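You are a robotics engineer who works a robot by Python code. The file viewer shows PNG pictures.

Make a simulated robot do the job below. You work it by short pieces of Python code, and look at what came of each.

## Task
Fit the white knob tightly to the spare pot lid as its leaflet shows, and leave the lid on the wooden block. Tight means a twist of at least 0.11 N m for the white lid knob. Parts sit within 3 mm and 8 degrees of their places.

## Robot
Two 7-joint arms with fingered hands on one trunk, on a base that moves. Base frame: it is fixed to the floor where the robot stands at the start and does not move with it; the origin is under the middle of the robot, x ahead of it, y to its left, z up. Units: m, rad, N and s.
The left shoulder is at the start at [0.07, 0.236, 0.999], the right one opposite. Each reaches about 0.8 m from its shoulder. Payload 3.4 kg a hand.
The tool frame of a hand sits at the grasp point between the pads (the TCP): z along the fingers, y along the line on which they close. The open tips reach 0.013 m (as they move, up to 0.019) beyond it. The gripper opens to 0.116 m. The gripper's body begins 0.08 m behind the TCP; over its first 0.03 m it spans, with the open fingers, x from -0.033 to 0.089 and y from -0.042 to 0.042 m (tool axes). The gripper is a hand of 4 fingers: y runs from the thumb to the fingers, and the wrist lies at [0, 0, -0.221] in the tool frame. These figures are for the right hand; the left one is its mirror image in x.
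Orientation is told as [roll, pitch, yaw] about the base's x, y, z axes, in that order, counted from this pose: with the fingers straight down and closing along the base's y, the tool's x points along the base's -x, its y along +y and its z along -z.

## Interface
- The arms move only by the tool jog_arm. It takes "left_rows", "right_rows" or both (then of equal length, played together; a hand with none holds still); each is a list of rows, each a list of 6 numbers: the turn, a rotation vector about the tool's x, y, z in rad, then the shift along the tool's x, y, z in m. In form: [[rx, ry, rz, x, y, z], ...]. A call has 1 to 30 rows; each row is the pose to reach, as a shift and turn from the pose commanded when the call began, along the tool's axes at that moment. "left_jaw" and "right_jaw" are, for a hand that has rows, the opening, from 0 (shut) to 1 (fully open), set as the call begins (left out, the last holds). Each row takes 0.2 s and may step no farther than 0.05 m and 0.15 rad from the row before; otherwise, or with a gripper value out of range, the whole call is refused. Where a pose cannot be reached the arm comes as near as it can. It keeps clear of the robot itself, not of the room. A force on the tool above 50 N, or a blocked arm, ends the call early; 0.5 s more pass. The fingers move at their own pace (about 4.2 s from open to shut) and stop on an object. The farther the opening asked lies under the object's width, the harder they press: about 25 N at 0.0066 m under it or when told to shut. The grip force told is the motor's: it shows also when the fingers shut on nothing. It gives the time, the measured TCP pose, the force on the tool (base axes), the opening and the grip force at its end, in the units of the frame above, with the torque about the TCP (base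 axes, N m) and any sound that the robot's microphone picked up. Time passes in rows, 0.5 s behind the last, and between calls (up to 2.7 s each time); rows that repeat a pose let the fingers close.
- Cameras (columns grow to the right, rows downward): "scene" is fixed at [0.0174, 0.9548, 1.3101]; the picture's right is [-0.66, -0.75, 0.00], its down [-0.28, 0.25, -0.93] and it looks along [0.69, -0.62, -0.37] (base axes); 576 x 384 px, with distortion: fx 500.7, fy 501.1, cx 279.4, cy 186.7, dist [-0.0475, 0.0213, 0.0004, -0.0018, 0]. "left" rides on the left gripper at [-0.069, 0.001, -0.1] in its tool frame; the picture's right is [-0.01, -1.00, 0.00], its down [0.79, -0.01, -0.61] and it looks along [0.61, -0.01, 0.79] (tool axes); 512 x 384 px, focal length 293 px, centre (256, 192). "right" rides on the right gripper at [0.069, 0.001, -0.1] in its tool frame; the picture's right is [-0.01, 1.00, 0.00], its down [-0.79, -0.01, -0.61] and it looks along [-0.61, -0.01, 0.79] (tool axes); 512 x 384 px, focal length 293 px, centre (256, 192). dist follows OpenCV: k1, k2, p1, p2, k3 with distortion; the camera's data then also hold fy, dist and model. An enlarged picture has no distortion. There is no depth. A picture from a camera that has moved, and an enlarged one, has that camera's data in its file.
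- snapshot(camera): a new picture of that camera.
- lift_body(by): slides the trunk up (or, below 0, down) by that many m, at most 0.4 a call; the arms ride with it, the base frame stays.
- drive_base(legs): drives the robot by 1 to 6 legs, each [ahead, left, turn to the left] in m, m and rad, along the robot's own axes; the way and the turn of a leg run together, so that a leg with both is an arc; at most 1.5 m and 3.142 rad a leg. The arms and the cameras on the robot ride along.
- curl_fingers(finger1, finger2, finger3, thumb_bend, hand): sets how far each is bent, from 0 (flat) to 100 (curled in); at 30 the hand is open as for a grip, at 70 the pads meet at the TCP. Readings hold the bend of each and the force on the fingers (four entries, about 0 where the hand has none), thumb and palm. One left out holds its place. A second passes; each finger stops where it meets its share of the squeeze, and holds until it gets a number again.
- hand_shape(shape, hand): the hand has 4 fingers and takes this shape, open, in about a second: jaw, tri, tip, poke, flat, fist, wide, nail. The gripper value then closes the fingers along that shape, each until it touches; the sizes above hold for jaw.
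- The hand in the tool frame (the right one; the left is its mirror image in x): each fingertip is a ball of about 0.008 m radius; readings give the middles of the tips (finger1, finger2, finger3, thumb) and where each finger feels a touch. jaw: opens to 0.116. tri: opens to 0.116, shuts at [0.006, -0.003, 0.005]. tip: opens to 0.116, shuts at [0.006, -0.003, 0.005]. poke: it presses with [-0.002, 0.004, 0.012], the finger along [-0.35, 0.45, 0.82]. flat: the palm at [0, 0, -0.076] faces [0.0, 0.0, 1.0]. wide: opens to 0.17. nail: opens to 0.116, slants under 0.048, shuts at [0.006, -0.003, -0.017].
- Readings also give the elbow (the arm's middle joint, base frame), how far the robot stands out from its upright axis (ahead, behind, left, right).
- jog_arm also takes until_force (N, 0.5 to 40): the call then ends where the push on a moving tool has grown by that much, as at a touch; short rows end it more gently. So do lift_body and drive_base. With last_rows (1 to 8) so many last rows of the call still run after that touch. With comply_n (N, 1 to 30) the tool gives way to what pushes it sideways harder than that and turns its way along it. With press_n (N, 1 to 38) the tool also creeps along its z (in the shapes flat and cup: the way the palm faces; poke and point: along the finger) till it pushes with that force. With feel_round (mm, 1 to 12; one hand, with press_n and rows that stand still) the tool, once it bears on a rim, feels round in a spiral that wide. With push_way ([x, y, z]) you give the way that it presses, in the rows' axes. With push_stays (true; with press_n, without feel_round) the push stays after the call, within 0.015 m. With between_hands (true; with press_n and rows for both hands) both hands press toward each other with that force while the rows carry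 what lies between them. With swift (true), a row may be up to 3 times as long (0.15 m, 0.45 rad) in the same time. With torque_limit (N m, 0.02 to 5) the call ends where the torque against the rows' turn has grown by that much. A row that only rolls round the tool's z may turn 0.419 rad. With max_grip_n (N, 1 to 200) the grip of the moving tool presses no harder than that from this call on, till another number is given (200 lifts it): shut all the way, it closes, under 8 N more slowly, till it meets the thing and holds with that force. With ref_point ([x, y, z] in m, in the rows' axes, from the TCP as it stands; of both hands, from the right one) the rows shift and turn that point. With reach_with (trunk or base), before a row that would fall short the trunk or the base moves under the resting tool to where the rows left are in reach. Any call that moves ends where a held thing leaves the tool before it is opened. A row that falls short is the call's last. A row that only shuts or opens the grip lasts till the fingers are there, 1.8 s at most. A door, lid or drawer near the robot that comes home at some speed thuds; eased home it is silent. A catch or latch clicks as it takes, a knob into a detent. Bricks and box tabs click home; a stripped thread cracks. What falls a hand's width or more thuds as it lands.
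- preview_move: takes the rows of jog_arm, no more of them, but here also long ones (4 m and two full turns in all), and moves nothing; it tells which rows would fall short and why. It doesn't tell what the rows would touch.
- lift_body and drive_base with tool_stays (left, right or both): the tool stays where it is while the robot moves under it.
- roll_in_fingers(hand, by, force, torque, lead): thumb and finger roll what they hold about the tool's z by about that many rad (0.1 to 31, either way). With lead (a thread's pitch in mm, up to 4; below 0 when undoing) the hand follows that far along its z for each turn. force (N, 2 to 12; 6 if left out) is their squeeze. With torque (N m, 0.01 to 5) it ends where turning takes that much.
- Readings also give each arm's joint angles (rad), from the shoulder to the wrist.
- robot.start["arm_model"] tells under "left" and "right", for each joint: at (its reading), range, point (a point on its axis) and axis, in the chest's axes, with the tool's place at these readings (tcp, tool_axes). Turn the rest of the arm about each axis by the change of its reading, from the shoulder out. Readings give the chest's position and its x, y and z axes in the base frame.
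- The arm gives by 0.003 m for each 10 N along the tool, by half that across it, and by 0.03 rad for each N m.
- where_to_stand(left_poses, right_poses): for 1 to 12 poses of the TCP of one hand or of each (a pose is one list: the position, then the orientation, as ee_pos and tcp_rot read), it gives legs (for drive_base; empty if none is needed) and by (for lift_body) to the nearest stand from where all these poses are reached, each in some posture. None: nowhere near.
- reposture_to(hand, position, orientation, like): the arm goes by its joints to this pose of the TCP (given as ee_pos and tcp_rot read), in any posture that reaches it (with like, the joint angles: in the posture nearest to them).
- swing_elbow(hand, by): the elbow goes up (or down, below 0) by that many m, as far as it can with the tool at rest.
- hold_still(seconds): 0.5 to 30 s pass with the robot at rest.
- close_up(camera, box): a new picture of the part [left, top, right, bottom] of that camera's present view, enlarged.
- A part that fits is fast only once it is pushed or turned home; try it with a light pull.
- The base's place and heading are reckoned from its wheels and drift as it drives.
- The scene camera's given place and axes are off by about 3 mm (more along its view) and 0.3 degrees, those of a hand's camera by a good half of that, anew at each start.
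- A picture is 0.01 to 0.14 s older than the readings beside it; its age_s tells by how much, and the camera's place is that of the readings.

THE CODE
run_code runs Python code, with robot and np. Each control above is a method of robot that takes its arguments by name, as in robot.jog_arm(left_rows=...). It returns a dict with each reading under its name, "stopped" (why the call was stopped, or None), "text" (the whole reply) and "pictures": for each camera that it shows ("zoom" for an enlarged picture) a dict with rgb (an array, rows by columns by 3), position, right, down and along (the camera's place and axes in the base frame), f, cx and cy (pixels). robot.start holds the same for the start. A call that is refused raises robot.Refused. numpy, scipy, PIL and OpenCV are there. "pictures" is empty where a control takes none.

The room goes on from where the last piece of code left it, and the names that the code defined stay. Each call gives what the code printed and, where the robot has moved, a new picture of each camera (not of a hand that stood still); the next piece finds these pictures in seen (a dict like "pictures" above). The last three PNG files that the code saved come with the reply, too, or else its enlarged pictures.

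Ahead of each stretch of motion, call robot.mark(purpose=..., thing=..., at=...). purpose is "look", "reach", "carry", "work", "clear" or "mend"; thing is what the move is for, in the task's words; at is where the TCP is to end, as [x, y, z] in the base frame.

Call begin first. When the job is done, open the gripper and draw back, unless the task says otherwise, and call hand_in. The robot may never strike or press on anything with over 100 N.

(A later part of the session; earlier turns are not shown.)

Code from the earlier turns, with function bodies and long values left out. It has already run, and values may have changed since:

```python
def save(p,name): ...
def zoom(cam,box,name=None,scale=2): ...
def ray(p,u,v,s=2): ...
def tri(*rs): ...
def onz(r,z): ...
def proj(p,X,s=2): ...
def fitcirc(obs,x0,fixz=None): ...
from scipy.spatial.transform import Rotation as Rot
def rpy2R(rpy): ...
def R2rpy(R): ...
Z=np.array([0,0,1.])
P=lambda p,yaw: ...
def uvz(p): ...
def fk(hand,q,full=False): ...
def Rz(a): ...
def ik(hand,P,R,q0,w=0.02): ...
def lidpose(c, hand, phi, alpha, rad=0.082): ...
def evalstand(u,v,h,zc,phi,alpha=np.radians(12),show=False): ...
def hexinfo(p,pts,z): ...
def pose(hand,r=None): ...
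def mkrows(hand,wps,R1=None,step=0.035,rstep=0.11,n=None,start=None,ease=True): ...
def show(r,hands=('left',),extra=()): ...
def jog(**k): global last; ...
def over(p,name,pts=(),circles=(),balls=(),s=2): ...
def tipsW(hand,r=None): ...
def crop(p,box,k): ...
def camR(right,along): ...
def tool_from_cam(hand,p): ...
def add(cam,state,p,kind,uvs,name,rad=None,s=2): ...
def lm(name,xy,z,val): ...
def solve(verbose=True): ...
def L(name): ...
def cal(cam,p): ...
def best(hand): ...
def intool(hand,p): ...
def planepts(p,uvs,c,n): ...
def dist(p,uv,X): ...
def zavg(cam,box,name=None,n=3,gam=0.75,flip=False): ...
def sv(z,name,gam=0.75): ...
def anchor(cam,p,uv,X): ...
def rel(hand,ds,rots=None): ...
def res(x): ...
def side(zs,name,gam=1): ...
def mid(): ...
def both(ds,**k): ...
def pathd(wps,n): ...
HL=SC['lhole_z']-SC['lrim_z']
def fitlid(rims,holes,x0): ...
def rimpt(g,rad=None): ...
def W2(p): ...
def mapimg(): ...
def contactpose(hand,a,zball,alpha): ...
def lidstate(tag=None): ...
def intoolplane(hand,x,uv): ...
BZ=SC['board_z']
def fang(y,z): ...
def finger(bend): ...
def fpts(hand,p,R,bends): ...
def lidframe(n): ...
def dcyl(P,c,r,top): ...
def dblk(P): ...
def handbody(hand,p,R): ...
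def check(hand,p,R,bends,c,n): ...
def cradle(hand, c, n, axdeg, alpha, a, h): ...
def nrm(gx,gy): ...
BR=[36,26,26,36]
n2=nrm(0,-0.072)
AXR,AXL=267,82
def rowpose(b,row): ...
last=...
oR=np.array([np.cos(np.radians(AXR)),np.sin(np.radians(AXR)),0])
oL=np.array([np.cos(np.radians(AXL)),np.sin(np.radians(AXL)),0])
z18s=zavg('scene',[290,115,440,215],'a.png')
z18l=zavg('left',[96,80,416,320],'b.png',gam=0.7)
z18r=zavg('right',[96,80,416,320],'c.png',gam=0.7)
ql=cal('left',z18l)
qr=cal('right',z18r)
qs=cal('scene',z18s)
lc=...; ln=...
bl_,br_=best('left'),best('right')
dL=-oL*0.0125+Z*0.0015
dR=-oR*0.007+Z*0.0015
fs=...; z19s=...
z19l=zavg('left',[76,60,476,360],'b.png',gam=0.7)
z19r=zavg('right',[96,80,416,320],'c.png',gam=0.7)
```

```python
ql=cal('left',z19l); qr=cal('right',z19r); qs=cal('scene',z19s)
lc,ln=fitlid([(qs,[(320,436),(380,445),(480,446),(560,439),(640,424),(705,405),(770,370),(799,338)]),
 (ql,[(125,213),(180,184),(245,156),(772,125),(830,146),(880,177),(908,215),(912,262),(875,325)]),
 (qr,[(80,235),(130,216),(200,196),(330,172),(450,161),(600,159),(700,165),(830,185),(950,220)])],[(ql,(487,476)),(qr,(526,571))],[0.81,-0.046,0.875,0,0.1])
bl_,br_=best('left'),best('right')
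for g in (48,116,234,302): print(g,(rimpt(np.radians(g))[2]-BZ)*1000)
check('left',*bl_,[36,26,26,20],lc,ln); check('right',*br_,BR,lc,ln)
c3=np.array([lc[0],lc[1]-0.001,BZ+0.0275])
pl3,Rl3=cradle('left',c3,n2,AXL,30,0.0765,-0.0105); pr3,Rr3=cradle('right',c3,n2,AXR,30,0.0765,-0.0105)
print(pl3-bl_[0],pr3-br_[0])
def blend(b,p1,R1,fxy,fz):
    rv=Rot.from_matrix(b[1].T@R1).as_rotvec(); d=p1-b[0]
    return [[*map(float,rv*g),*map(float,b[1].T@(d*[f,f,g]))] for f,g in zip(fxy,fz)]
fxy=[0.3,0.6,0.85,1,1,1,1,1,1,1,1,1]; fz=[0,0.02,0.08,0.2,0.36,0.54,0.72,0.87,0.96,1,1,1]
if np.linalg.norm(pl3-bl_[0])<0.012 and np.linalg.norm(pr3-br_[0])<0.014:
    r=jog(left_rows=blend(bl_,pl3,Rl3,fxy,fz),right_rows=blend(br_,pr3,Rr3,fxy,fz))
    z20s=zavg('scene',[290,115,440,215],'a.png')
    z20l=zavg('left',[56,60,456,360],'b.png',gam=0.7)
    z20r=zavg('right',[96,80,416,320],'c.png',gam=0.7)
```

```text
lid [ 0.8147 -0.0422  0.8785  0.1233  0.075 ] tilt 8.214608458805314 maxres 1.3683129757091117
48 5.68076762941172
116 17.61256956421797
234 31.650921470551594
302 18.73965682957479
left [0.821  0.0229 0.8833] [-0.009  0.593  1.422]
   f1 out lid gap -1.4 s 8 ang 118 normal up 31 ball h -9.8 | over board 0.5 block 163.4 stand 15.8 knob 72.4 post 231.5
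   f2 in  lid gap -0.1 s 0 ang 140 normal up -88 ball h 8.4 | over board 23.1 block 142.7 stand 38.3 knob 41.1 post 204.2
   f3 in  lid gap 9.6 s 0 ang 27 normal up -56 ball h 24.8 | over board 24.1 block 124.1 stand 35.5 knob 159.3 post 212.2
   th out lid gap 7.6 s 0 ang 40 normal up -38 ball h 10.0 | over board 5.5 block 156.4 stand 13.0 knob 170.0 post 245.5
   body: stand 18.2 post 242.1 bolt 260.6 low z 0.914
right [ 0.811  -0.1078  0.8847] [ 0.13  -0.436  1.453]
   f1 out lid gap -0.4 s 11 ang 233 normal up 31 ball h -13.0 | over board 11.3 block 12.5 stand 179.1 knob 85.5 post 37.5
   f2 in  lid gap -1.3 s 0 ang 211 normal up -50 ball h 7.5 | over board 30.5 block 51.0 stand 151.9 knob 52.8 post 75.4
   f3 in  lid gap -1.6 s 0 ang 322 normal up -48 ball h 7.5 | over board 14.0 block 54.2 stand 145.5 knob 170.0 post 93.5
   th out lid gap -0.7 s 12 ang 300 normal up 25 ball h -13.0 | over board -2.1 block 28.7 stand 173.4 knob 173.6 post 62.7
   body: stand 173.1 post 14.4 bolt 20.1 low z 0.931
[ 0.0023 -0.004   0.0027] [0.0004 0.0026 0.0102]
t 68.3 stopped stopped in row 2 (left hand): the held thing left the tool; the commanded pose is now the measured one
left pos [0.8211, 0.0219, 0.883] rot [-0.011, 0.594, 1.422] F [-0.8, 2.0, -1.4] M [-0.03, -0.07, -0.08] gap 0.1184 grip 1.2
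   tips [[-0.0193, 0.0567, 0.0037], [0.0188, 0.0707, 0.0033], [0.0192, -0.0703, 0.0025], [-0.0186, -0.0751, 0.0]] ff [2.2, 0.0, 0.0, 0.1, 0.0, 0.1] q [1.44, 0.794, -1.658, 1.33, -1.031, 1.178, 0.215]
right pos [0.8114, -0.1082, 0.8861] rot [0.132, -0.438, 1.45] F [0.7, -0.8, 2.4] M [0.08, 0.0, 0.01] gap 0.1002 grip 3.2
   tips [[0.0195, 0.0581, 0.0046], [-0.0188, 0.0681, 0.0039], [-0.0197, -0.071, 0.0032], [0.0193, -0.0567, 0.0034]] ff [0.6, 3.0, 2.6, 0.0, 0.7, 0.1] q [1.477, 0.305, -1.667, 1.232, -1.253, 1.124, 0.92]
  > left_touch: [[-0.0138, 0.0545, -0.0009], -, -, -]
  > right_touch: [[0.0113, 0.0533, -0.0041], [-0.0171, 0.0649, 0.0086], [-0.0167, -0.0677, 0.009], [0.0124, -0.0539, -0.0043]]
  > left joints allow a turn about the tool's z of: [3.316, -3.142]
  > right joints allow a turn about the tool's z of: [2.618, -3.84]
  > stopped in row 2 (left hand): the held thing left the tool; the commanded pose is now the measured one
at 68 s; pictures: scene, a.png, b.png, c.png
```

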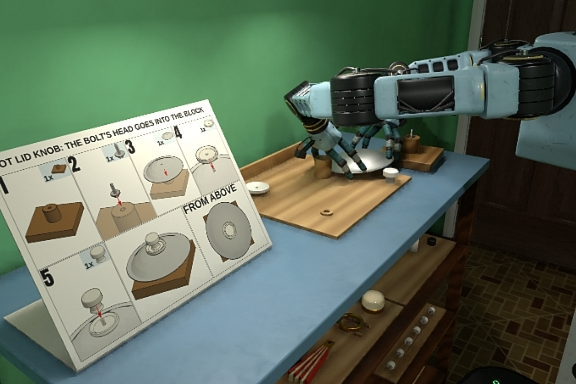

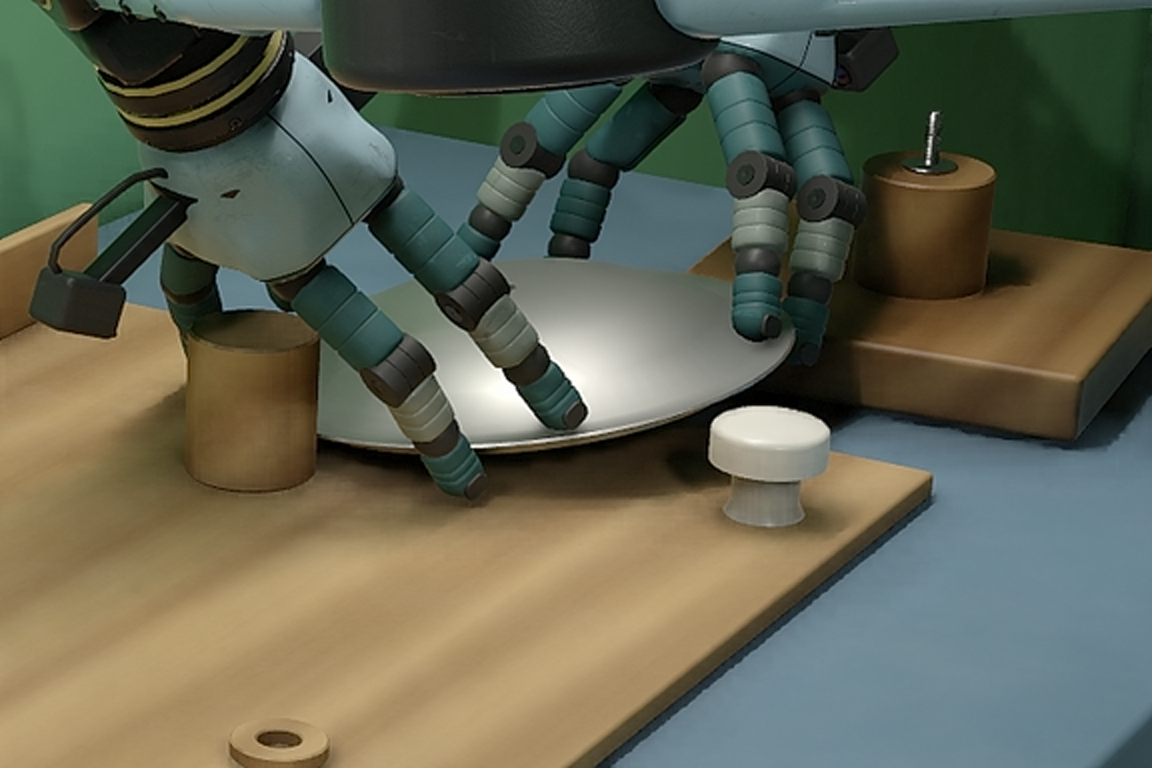

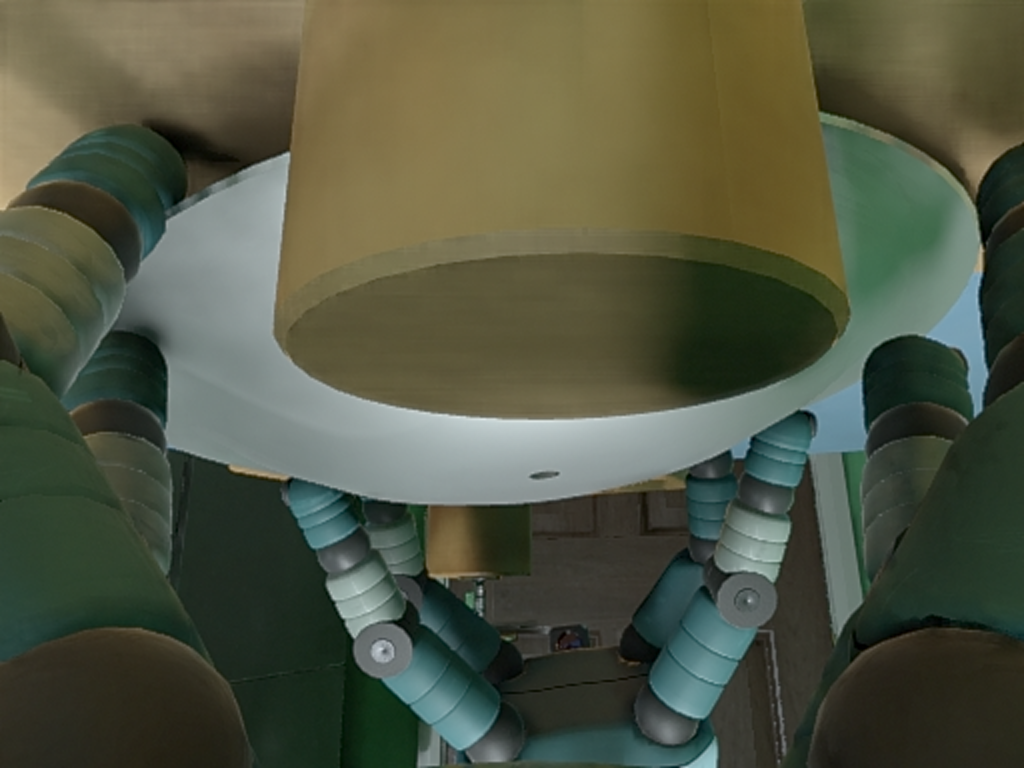

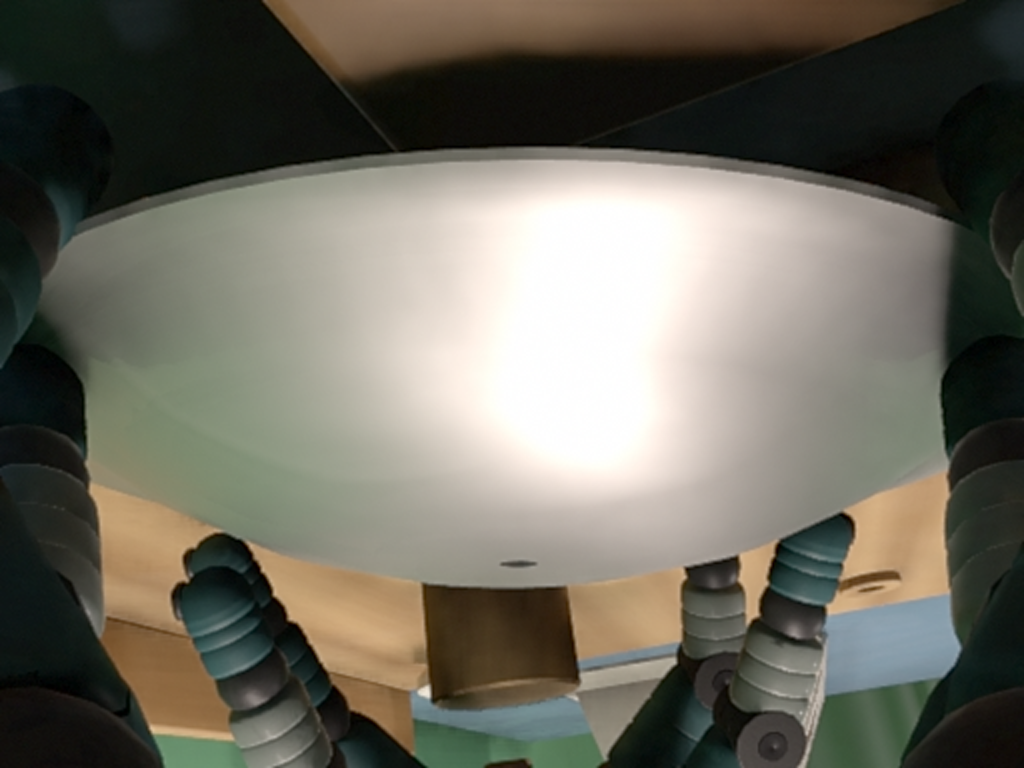

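```python
ql=cal('left',z20l); qr=cal('right',z20r); qs=cal('scene',z20s)
lc,ln=fitlid([(qs,[(320,436),(380,445),(480,446),(560,439),(640,424),(705,404),(765,371),(795,338)]),
 (ql,[(170,211),(225,183),(288,156),(822,117),(880,135),(935,166),(972,210),(976,262),(935,330)]),
 (qr,[(80,228),(130,208),(200,188),(330,164),(450,154),(600,153),(700,161),(830,183),(945,217)])],[(ql,(544,475)),(qr,(518,564))],[0.81,-0.046,0.875,0,0.1])
bl_,br_=best('left'),best('right')
c3=np.array([lc[0],lc[1]-0.001,BZ+0.0275])
pl3,Rl3=cradle('left',c3,n2,AXL,30,0.076,-0.0105); pr3,Rr3=cradle('right',c3,n2,AXR,30,0.076,-0.0105)
print(pl3-bl_[0],pr3-br_[0],last['right_bend'],last['left_bend'])
if np.linalg.norm(pl3-bl_[0])<0.012 and np.linalg.norm(pr3-br_[0])<0.014:
    r=jog(left_rows=blend(bl_,pl3,Rl3,fxy,fz),right_rows=blend(br_,pr3,Rr3,fxy,fz)); print(last['right_bend'],last['left_bend'])
    z20s=zavg('scene',[290,115,440,215],'a.png')
    z20l=zavg('left',[56,60,456,360],'b.png',gam=0.7)
    z20r=zavg('right',[96,80,416,320],'c.png',gam=0.7)
```

```text
lid [ 0.8173 -0.0417  0.8782  0.1109  0.0729] tilt 7.560011908866719 maxres 3.6624407859250137
[ 0.0034 -0.0023  0.0032] [0.0031 0.0037 0.0091] [36.0, 28.0, 24.0, 37.0] [36.0, 26.0, 26.0, 19.0]
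t 71.3 stopped None
left pos [0.8233, 0.0202, 0.8865] rot [-0.012, 0.593, 1.419] F [-2.9, 3.6, -1.0] M [-0.01, -0.07, -0.13] gap 0.1186 grip 3.1
   tips [[-0.0193, 0.058, 0.0042], [0.0188, 0.0707, 0.0033], [0.0192, -0.0703, 0.0025], [-0.0186, -0.0751, 0.0]] ff [5.3, 0.1, 0.2, 0.1, 0.0, 0.0] q [1.445, 0.784, -1.655, 1.319, -1.031, 1.185, 0.218]
right pos [0.8153, -0.1058, 0.8945] rot [-0.001, -0.453, 1.512] F [2.9, -5.6, 1.1] M [0.07, 0.07, -0.26] gap 0.1017 grip 5.1
   tips [[0.0195, 0.0596, 0.0034], [-0.0193, 0.072, 0.002], [-0.0182, -0.0697, 0.0034], [0.0194, -0.0573, 0.0051]] ff [0.7, 1.0, 2.6, 0.0, 5.1, 0.0] q [1.513, 0.353, -1.691, 1.358, -1.351, 1.03, 0.988]
  > left_mean force: [-2.47, 2.91, -2.06]
  > left_touch: [[-0.0144, 0.0547, -0.0002], -, -, -]
  > right_mean force: [2.05, -4.81, 0.43]
  > right_touch: [[0.0129, 0.0548, -0.0066], [-0.0157, 0.0711, 0.0084], [-0.0164, -0.0663, 0.0079], [0.0144, -0.054, -0.0048]]
  > left joints allow a turn about the tool's z of: [3.316, -3.142]
  > right joints allow a turn about the tool's z of: [2.094, -3.84]
[35.0, 24.0, 26.0, 36.0] [35.0, 25.0, 25.0, 19.0]
at 71 s; pictures: scene, right, left, a.png, b.png, c.png
```

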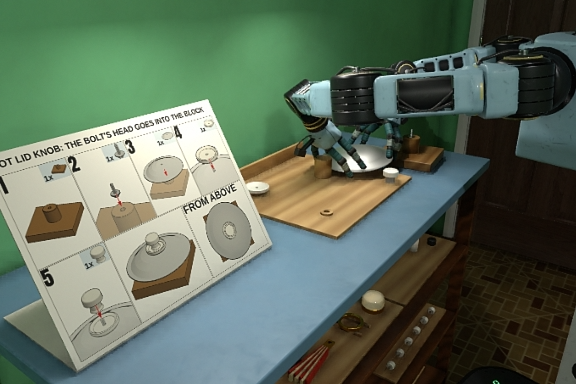

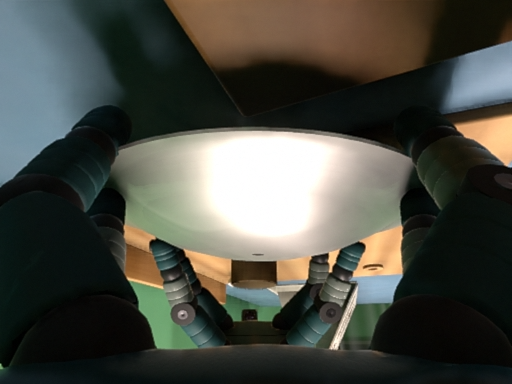

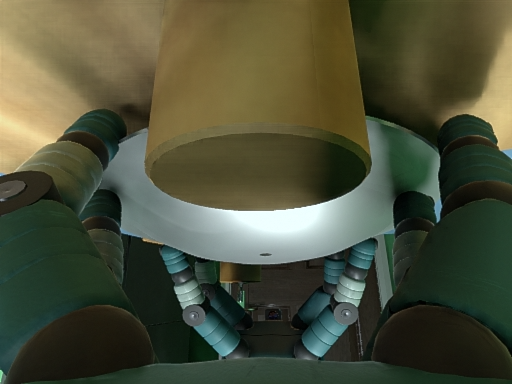

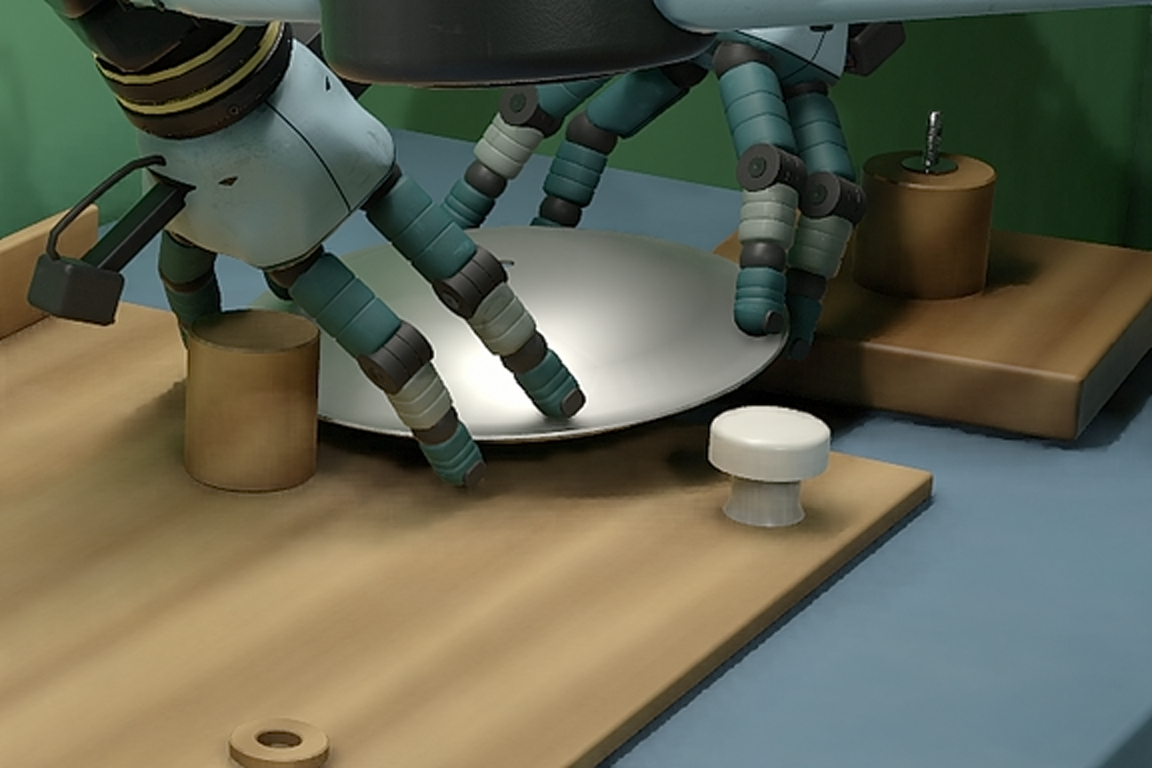

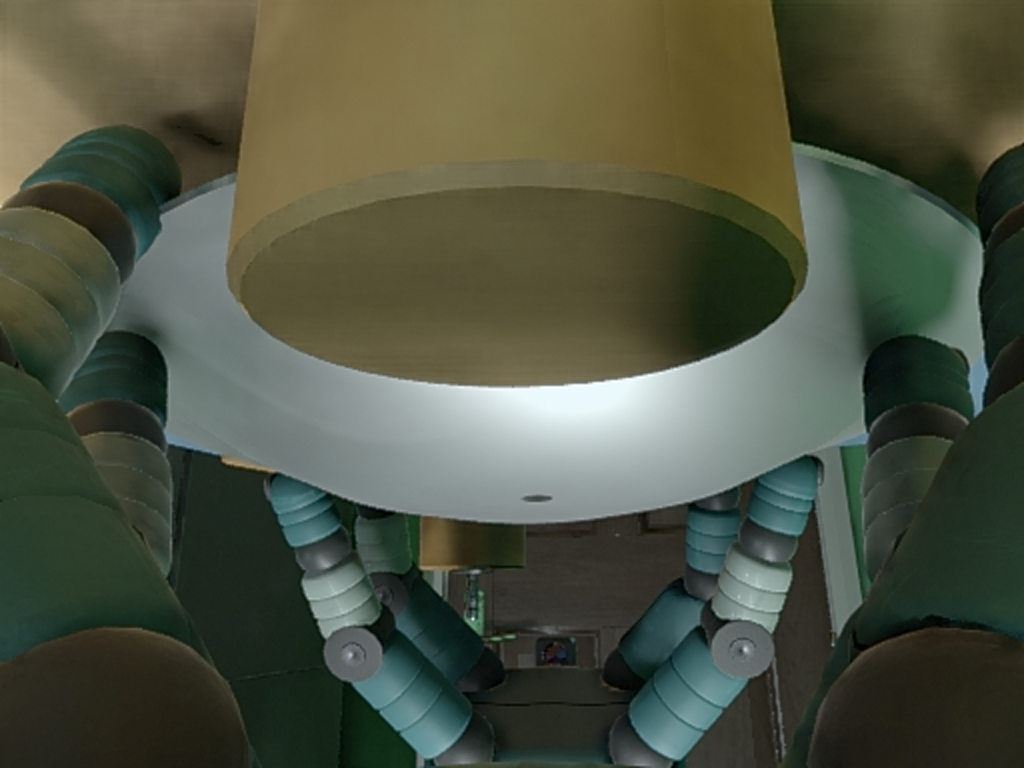

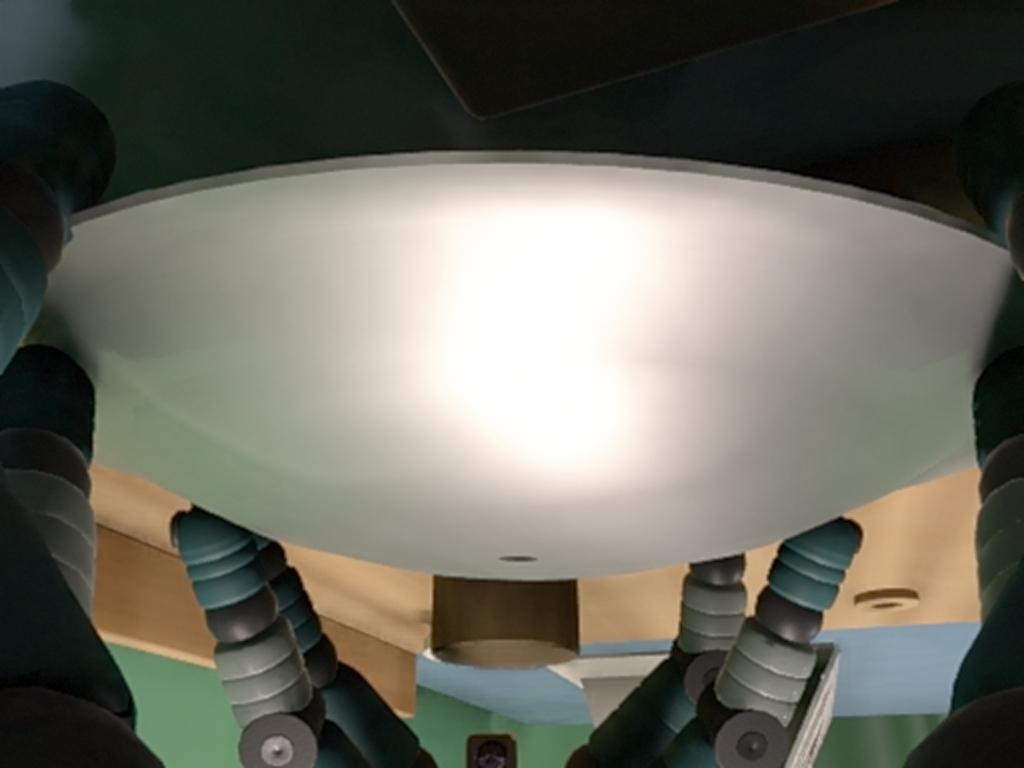

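```python
ql=cal('left',z20l); qr=cal('right',z20r); qs=cal('scene',z20s)
lc,ln=fitlid([(qs,[(320,415),(380,430),(480,438),(560,435),(640,421),(705,400),(765,364),(790,330)]),
 (ql,[(165,208),(200,191),(234,179),(795,146),(860,165),(920,190),(972,226),(976,360)]),
 (qr,[(80,221),(130,204),(200,186),(330,164),(450,156),(600,157),(700,167),(830,190),(950,224)])],[(ql,(537,498)),(qr,(518,558.5))],[0.81,-0.046,0.875,0,0.1])
bl_,br_=best('left'),best('right')
check('left',*bl_,[35,26,26,19],lc,ln); check('left',*bl_,[35,26,26,26],lc,ln); check('right',*br_,[35,24,26,36],lc,ln)
th_=fpts('left',*bl_,[35,26,26,24])[3][0]; hgt=(th_-lc)@ln; print(hgt)
if hgt<-0.0045:
    last=robot.curl_fingers(thumb_bend=36,hand='left'); show(last,['left','right']); print(last['left_bend'],last['right_bend'])
    z21s=zavg('scene',[290,115,440,215],'a.png')
```

```text
lid [ 0.8208 -0.042   0.8866  0.0259  0.0981] tilt 5.791429708496656 maxres 1.189978289298753
left [0.8244 0.0202 0.8863] [-0.011  0.594  1.418]
   f1 out lid gap -1.8 s 7 ang 120 normal up 30 ball h -8.7 | over board 3.4 block 160.5 stand 15.1 knob 72.3 post 229.1
   f2 in  lid gap 2.1 s 0 ang 142 normal up -88 ball h 10.6 | over board 26.0 block 139.6 stand 39.5 knob 42.6 post 201.4
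   f3 in  lid gap -0.9 s 0 ang 26 normal up -55 ball h 13.5 | over board 27.3 block 123.8 stand 40.6 knob 162.4 post 211.3
   th out lid gap 1.9 s 0 ang 39 normal up 10 ball h -1.2 | over board 9.1 block 156.2 stand 18.0 knob 172.3 post 245.2
   body: stand 21.1 post 240.7 bolt 258.8 low z 0.917
left [0.8244 0.0202 0.8863] [-0.011  0.594  1.418]
   f1 out lid gap -1.8 s 7 ang 120 normal up 30 ball h -8.7 | over board 3.4 block 160.5 stand 15.1 knob 72.3 post 229.1
   f2 in  lid gap 2.1 s 0 ang 142 normal up -88 ball h 10.6 | over board 26.0 block 139.6 stand 39.5 knob 42.6 post 201.4
   f3 in  lid gap -0.9 s 0 ang 26 normal up -55 ball h 13.5 | over board 27.3 block 123.8 stand 40.6 knob 162.4 post 211.3
   th out lid gap -3.0 s 4 ang 43 normal up 20 ball h -4.5 | over board 6.1 block 151.9 stand 16.9 knob 172.3 post 241.1
   body: stand 21.1 post 240.7 bolt 258.8 low z 0.917
right [ 0.8164 -0.1064  0.8943] [-0.001 -0.453  1.515]
   f1 out lid gap 0.1 s 13 ang 232 normal up 27 ball h -14.2 | over board 13.9 block 13.2 stand 176.0 knob 87.2 post 40.4
   f2 in  lid gap -0.7 s 0 ang 210 normal up -87 ball h 7.8 | over board 33.0 block 53.1 stand 150.2 knob 54.0 post 78.4
   f3 in  lid gap -0.3 s 0 ang 322 normal up -50 ball h 9.9 | over board 32.2 block 65.3 stand 145.3 knob 172.2 post 98.1
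   th out lid gap -2.3 s 11 ang 301 normal up 30 ball h -11.7 | over board 13.9 block 38.1 stand 173.0 knob 179.2 post 67.4
   body: stand 176.2 post 21.1 bolt 20.1 low z 0.942
-0.0036139048481538573
at 71 s; pictures: none, as the robot has not moved
```

```python
last=robot.curl_fingers(thumb_bend=36,hand='left'); show(last,['left','right']); print(last['left_bend'],last['right_bend'])
z21s=zavg('scene',[290,115,440,215],'a.png')
z21l=zavg('left',[56,60,456,360],'b.png',gam=0.7)
z21r=zavg('right',[96,80,416,320],'c.png',gam=0.7)
```

```text
t 72.8 stopped None
left pos [0.8239, 0.0199, 0.8874] rot [-0.007, 0.596, 1.43] F [0.1, 4.2, 0.4] M [-0.01, 0.0, -0.04] gap 0.1066 grip 2.2
   tips [[-0.0194, 0.0586, 0.0049], [0.0189, 0.0691, 0.0035], [0.0189, -0.0715, 0.002], [-0.0191, -0.0626, 0.0028]] ff [2.0, 0.9, 0.6, 0.0, 1.1, 0.0] q [1.445, 0.782, -1.655, 1.312, -1.028, 1.187, 0.222]
right pos [0.8141, -0.1058, 0.8939] rot [-0.003, -0.454, 1.53] F [-0.6, -5.6, -0.9] M [0.08, 0.01, 0.07] gap 0.1034 grip 4.3
   tips [[0.0199, 0.0589, 0.003], [-0.019, 0.0711, 0.0018], [-0.0187, -0.0713, 0.0011], [0.021, -0.06, 0.0036]] ff [4.1, 1.9, 1.4, 0.0, 2.2, 0.0] q [1.511, 0.353, -1.689, 1.358, -1.349, 1.031, 0.972]
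  > left_mean force: [1.3, 6.31, -0.14]
  > left_touch: [[-0.0137, 0.0542, -0.0039], [0.0178, 0.0659, 0.01], [0.0181, -0.0673, 0.0089], [-0.0124, -0.059, -0.004]]
  > right_mean force: [-1.06, -7.18, 0.35]
  > right_touch: [[0.0144, 0.0557, -0.0056], [-0.0166, 0.069, 0.0085], [-0.0167, -0.0682, 0.007], [0.0158, -0.0558, -0.0059]]
[35.0, 27.0, 24.0, 34.0] [35.0, 24.0, 25.0, 35.0]
at 73 s; pictures: scene, left, a.png, b.png, c.png
```

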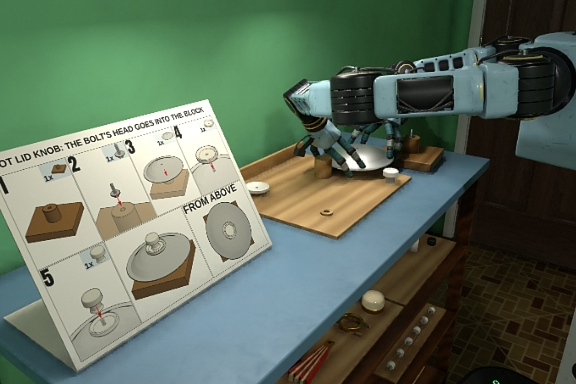

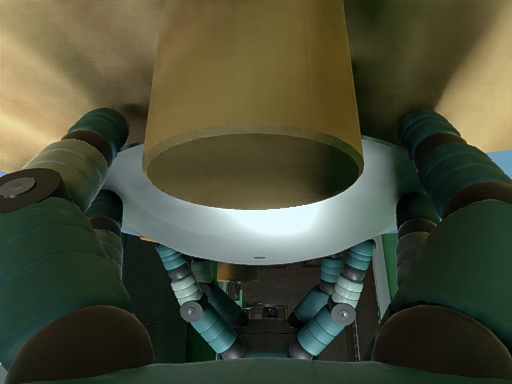

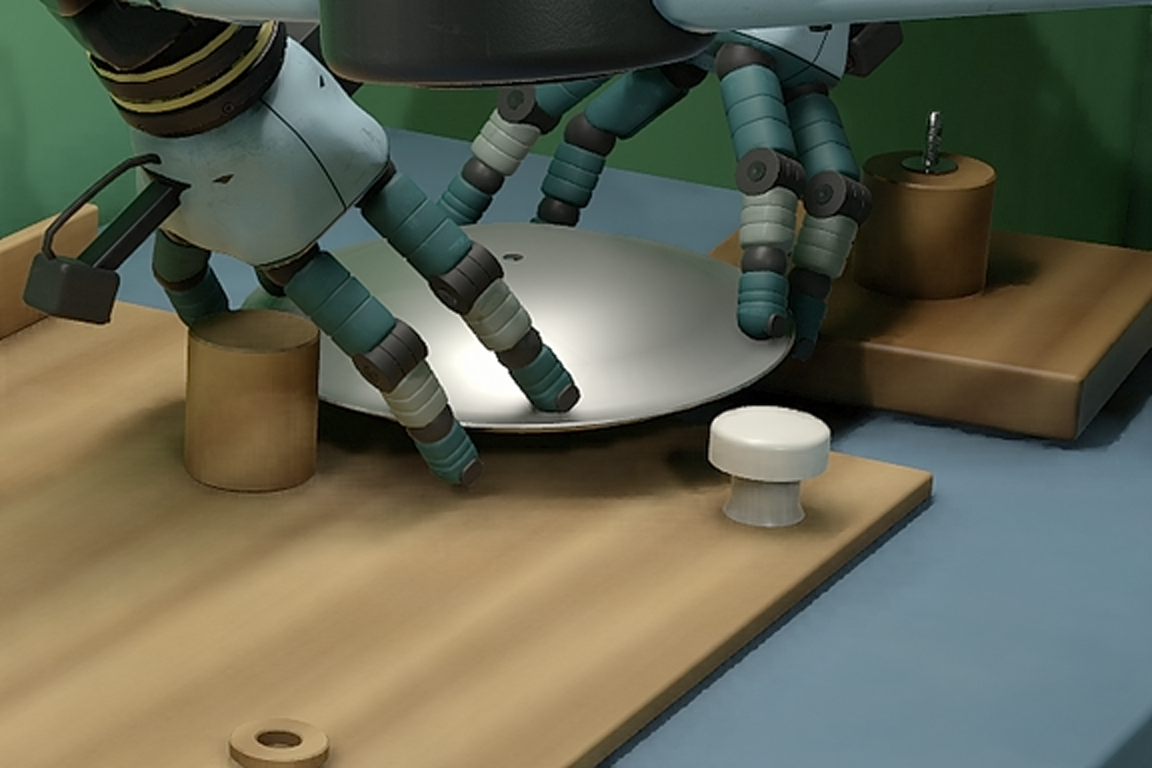

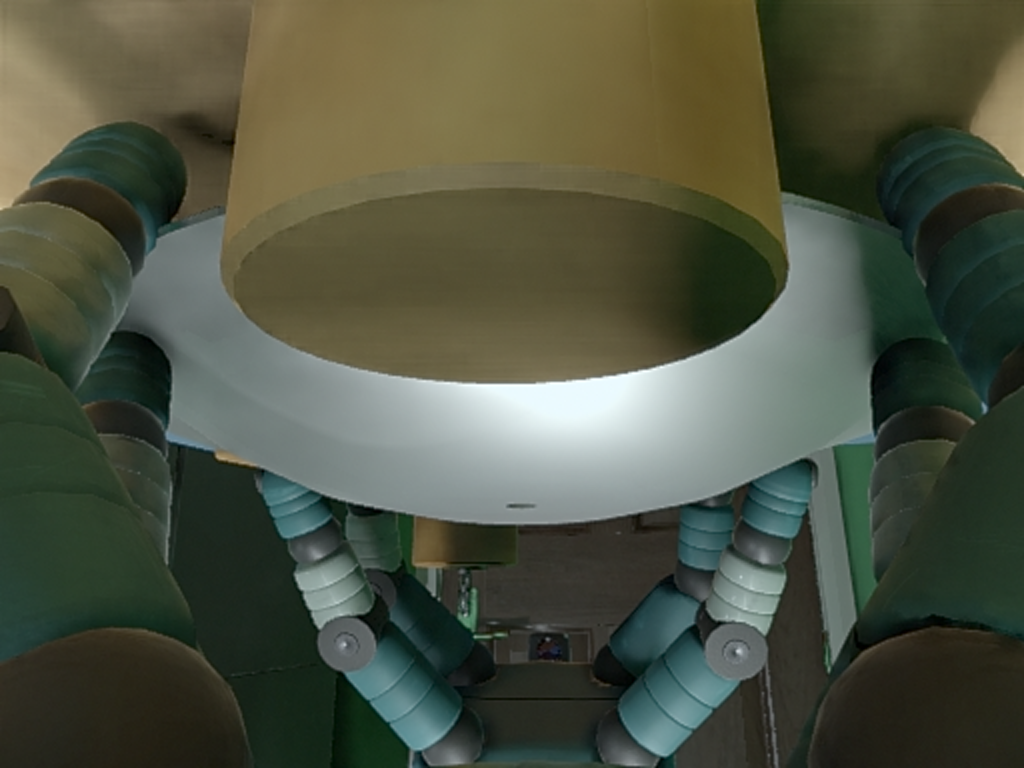

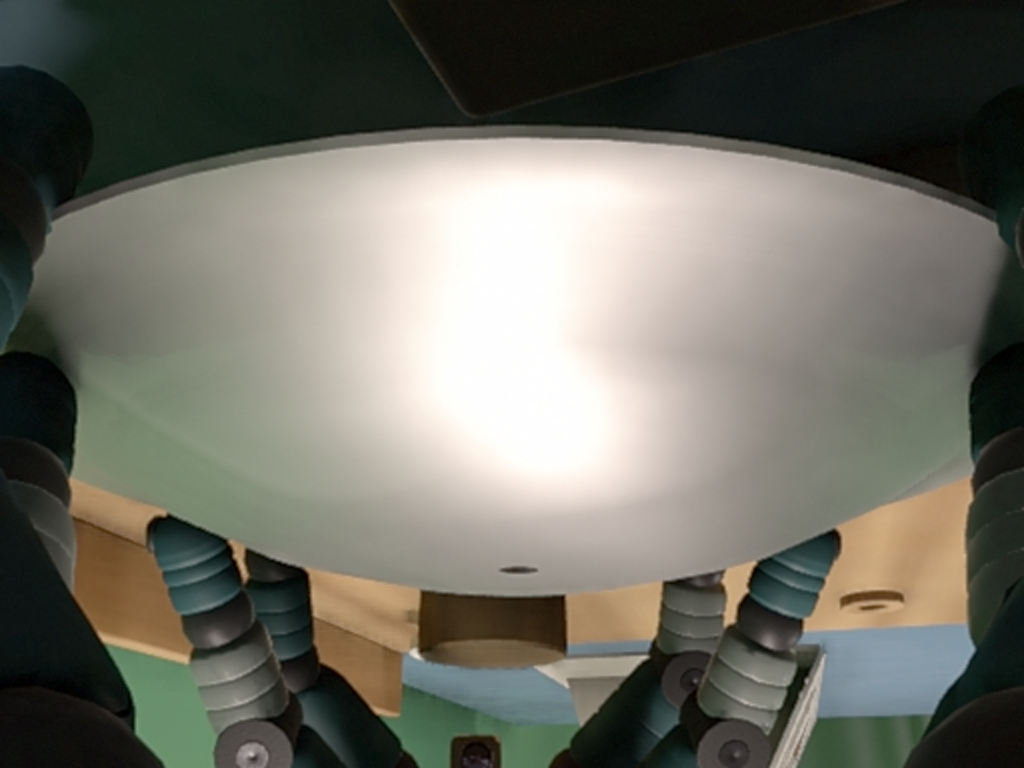

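```python
ql=cal('left',z21l); qr=cal('right',z21r); qs=cal('scene',z21s)
lc,ln=fitlid([(qs,[(322,402),(380,417),(480,427),(560,427),(640,418),(705,401),(765,370),(794,335)]),
 (ql,[(160,231),(190,220),(222,211),(785,198),(840,212),(895,232)]),
 (qr,[(60,213),(130,184),(200,164),(330,141),(450,132),(600,132),(700,141),(830,163),(950,197)])],[(ql,(521,506)),(qr,(518,569.5)),(qs,(513.5,257))],[0.81,-0.046,0.875,0,0.1])
def rigid(ds,rvs=None,c=None,sq=None,**k):
    rows={}
    if rvs is None: rvs=[np.zeros(3)]*len(ds)
    if sq is None: sq=[0]*len(ds)
    ax=pose('left')[0]-pose('right')[0]; ax/=np.linalg.norm(ax)
    for h,sg in(('left',-1),('right',1)):
        p=pose(h)[0]; cc_=p if c is None else c
        rows[h]=rel(h,[d+Rot.from_rotvec(w).apply(p-cc_)-(p-cc_)+sg*ax*s_/2 for d,w,s_ in zip(ds,rvs,sq)],rvs)
    r=jog(left_rows=rows['left'],right_rows=rows['right'],**k); print(last['left_bend'],last['right_bend'],'hands apart',pose('left')[0]-pose('right')[0]); return r
rv=np.cross(ln,Z)
robot.mark(purpose='carry',thing='spare pot lid',at=[float(x) for x in pose('right')[0]+L('fl2')+Z*0.002-(lc+Z*HL)])
fs=[0.04,0.13,0.26,0.42,0.58,0.74,0.87,0.96,1,1,1]
r=rigid([np.array([-0.001,-0.005,0.03])*f for f in fs],[rv*f for f in fs],c=lc,sq=[0.0015*min(1,f*5) for f in fs])
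z22s=zavg('scene',[290,105,440,205],'a.png')
z22l=zavg('left',[96,80,416,320],'b.png',gam=0.7)
z22r=zavg('right',[96,80,416,320],'c.png',gam=0.7)
```

```text
lid [ 0.8181 -0.0435  0.8893  0.0091  0.0706] tilt 4.068972259025636 maxres 1.9366608351859376
t 75.6 stopped None
left pos [0.8243, 0.0136, 0.9208] rot [-0.017, 0.523, 1.422] F [0.7, 3.9, -1.0] M [-0.08, -0.09, -0.06] gap 0.1191 grip 2.1
   tips [[-0.0187, 0.069, 0.0016], [0.019, 0.0709, 0.0039], [0.019, -0.066, 0.0053], [-0.02, -0.0649, 0.0028]] ff [3.0, 0.0, 0.0, 0.0, 1.2, 0.0] q [1.538, 0.782, -1.662, 1.384, -1.086, 1.23, 0.34]
right pos [0.8124, -0.1112, 0.9182] rot [-0.011, -0.521, 1.527] F [-1.2, -4.2, -0.1] M [0.12, 0.11, 0.09] gap 0.1059 grip 3.4
   tips [[0.0185, 0.0581, 0.004], [-0.019, 0.0711, 0.0018], [-0.0195, -0.0681, 0.0031], [0.0194, -0.0623, 0.0027]] ff [2.8, 2.7, 0.0, 0.0, 1.5, 0.0] q [1.524, 0.426, -1.648, 1.433, -1.325, 1.014, 0.969]
  > left_mean force: [-0.19, 6.58, -0.44]
  > left_touch: [[-0.0139, 0.0653, 0.0025], -, -, [-0.0182, -0.062, 0.0077]]
  > right_mean force: [-0.2, -6.66, -0.59]
  > right_touch: [[0.0145, 0.0555, -0.0059], [-0.0157, 0.0722, 0.0077], -, [0.0123, -0.0585, 0.0047]]
  > left joints allow a turn about the tool's z of: [3.316, -2.967]
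  > right joints allow a turn about the tool's z of: [2.094, -3.84]
[27.0, 25.0, 30.0, 34.0] [35.0, 24.0, 28.0, 35.0] hands apart [0.0119 0.1248 0.0026]
at 76 s; pictures: scene, right, left, a.png, b.png, c.png
```

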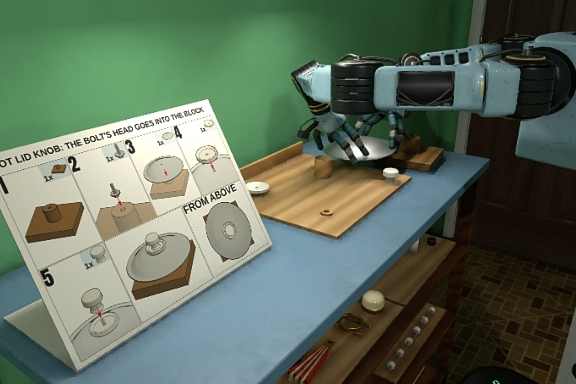

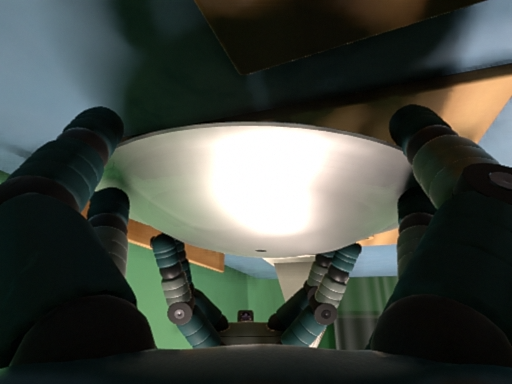

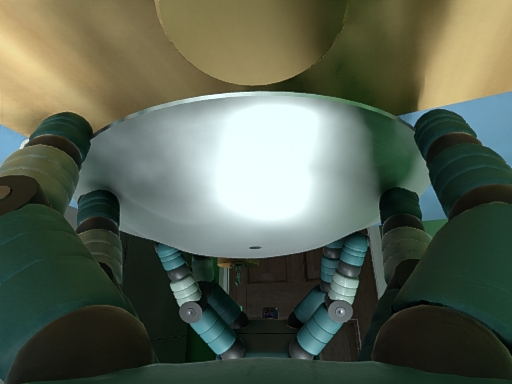

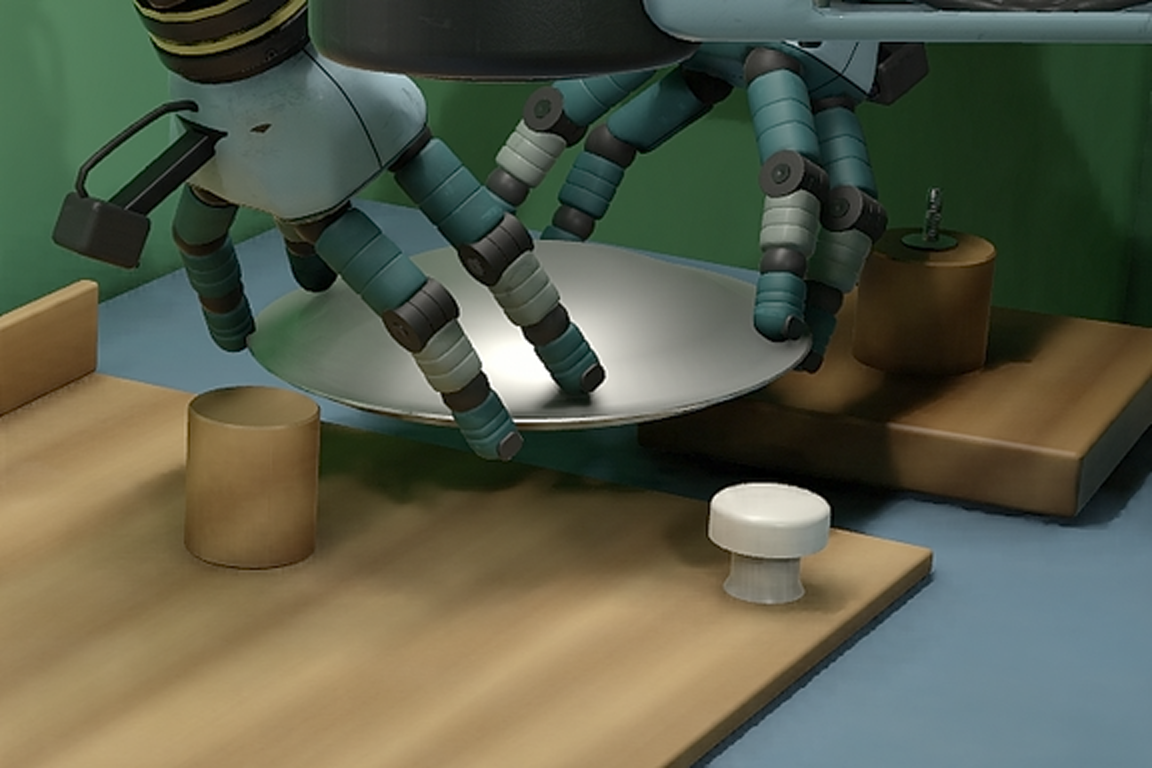

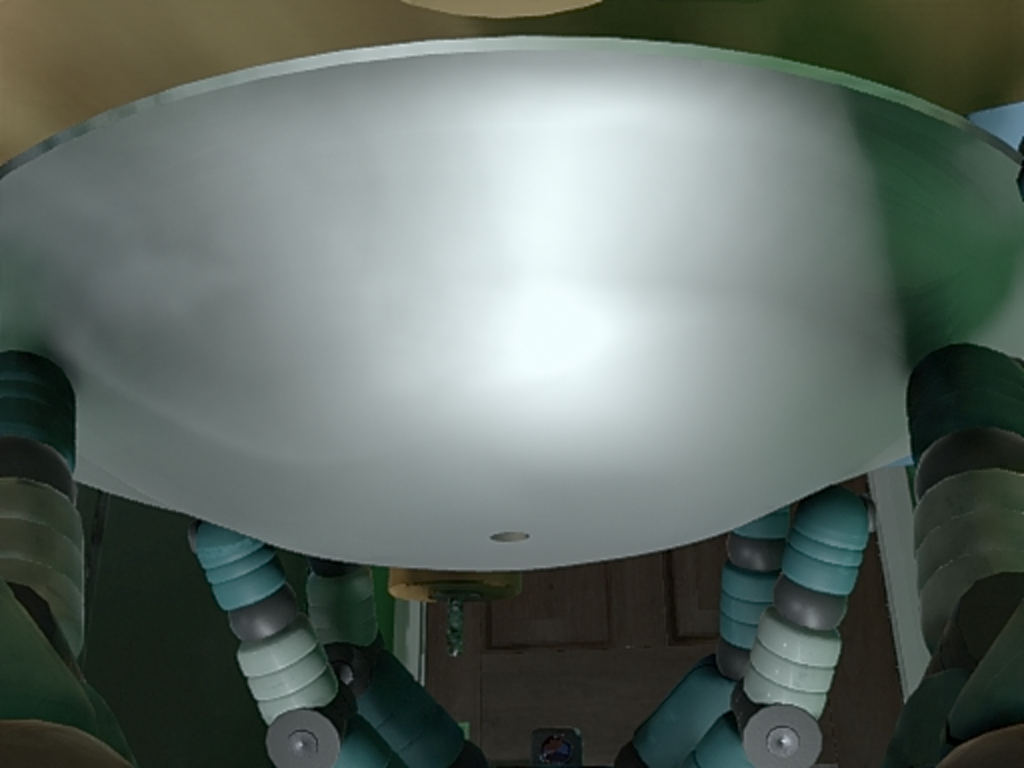

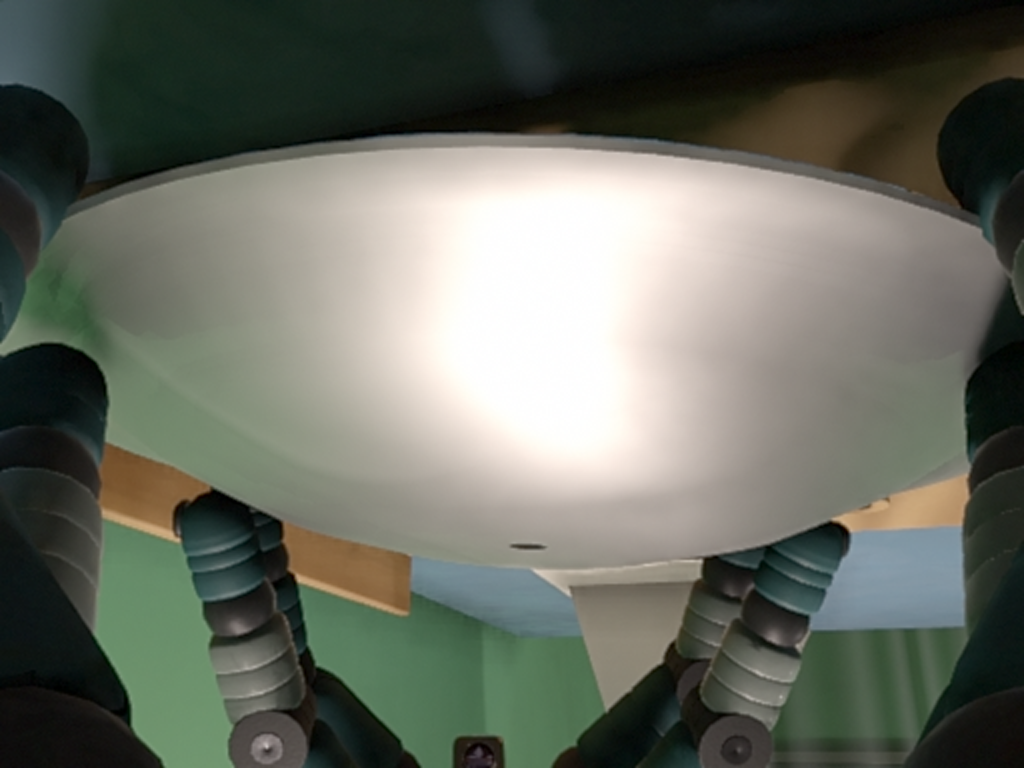

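```python
ql=cal('left',z22l); qr=cal('right',z22r); qs=cal('scene',z22s)
lc,ln=fitlid([(qs,[(247,345),(270,375),(330,399),(420,418),(560,423),(660,413),(740,392),(790,367),(811,340)]),
 (ql,[(10,168),(100,120),(200,87),(330,57),(450,45),(560,44),(700,53),(830,80),(950,122),(1010,157)]),
 (qr,[(75,211),(130,187),(200,166),(330,145),(450,138),(600,141),(700,151),(830,175),(950,213)])],[(ql,(509,537)),(qr,(528,546.5))],[0.81,-0.046,0.915,0,0.1])
bl_,br_=best('left'),best('right')
check('left',*bl_,[26,25,30,30],lc,ln); check('right',*br_,[35,24,28,32],lc,ln)
za=zavg('left',[96,80,416,320]); zb_=zavg('right',[96,80,416,320])
print('changed',np.abs(za['rgb']-z22l['rgb']).mean(),np.abs(zb_['rgb']-z22r['rgb']).mean())
zavg('left',[0,90,160,210],'a.png',gam=0.7); zavg('left',[352,90,512,210],'b.png',gam=0.7); zavg('scene',[305,130,365,170],'c.png')
```

```text
lid [ 0.8142 -0.0447  0.9137  0.0412  0.0319] tilt 2.9820728908993663 maxres 2.3909404548510884
left [0.8251 0.0134 0.9208] [-0.015  0.523  1.423]
   f1 out lid gap -3.2 s 6 ang 123 normal up 14 ball h -5.8 | over board 40.0 block 163.3 stand 42.7 knob 63.8 post 225.8
   f2 in  lid gap -0.5 s 0 ang 141 normal up -54 ball h 12.3 | over board 59.4 block 140.7 stand 69.7 knob 50.4 post 194.2
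   f3 in  lid gap 2.7 s 0 ang 22 normal up -56 ball h 17.1 | over board 59.3 block 124.5 stand 71.0 knob 171.2 post 203.5
   th out lid gap -4.0 s 0 ang 39 normal up 17 ball h -0.6 | over board 40.3 block 148.4 stand 44.7 knob 177.3 post 234.4
   body: stand 59.7 post 238.2 bolt 252.5 low z 0.960
right [ 0.8118 -0.11    0.9186] [-0.011 -0.522  1.528]
   f1 out lid gap -0.3 s 13 ang 233 normal up 30 ball h -14.4 | over board 36.7 block 26.0 stand 180.6 knob 88.4 post 46.0
   f2 in  lid gap -1.2 s 0 ang 211 normal up -88 ball h 7.3 | over board 57.9 block 64.8 stand 157.4 knob 62.5 post 83.6
   f3 in  lid gap 1.4 s 0 ang 323 normal up -50 ball h 12.6 | over board 57.6 block 71.6 stand 146.8 knob 176.7 post 103.1
   th out lid gap 0.0 s 7 ang 305 normal up 23 ball h -8.4 | over board 37.8 block 46.9 stand 175.7 knob 182.2 post 72.4
   body: stand 195.0 post 37.5 bolt 22.8 low z 0.958
changed 3.301266140407986 0.6929931640625
at 76 s; pictures: a.png, b.png, c.png
```

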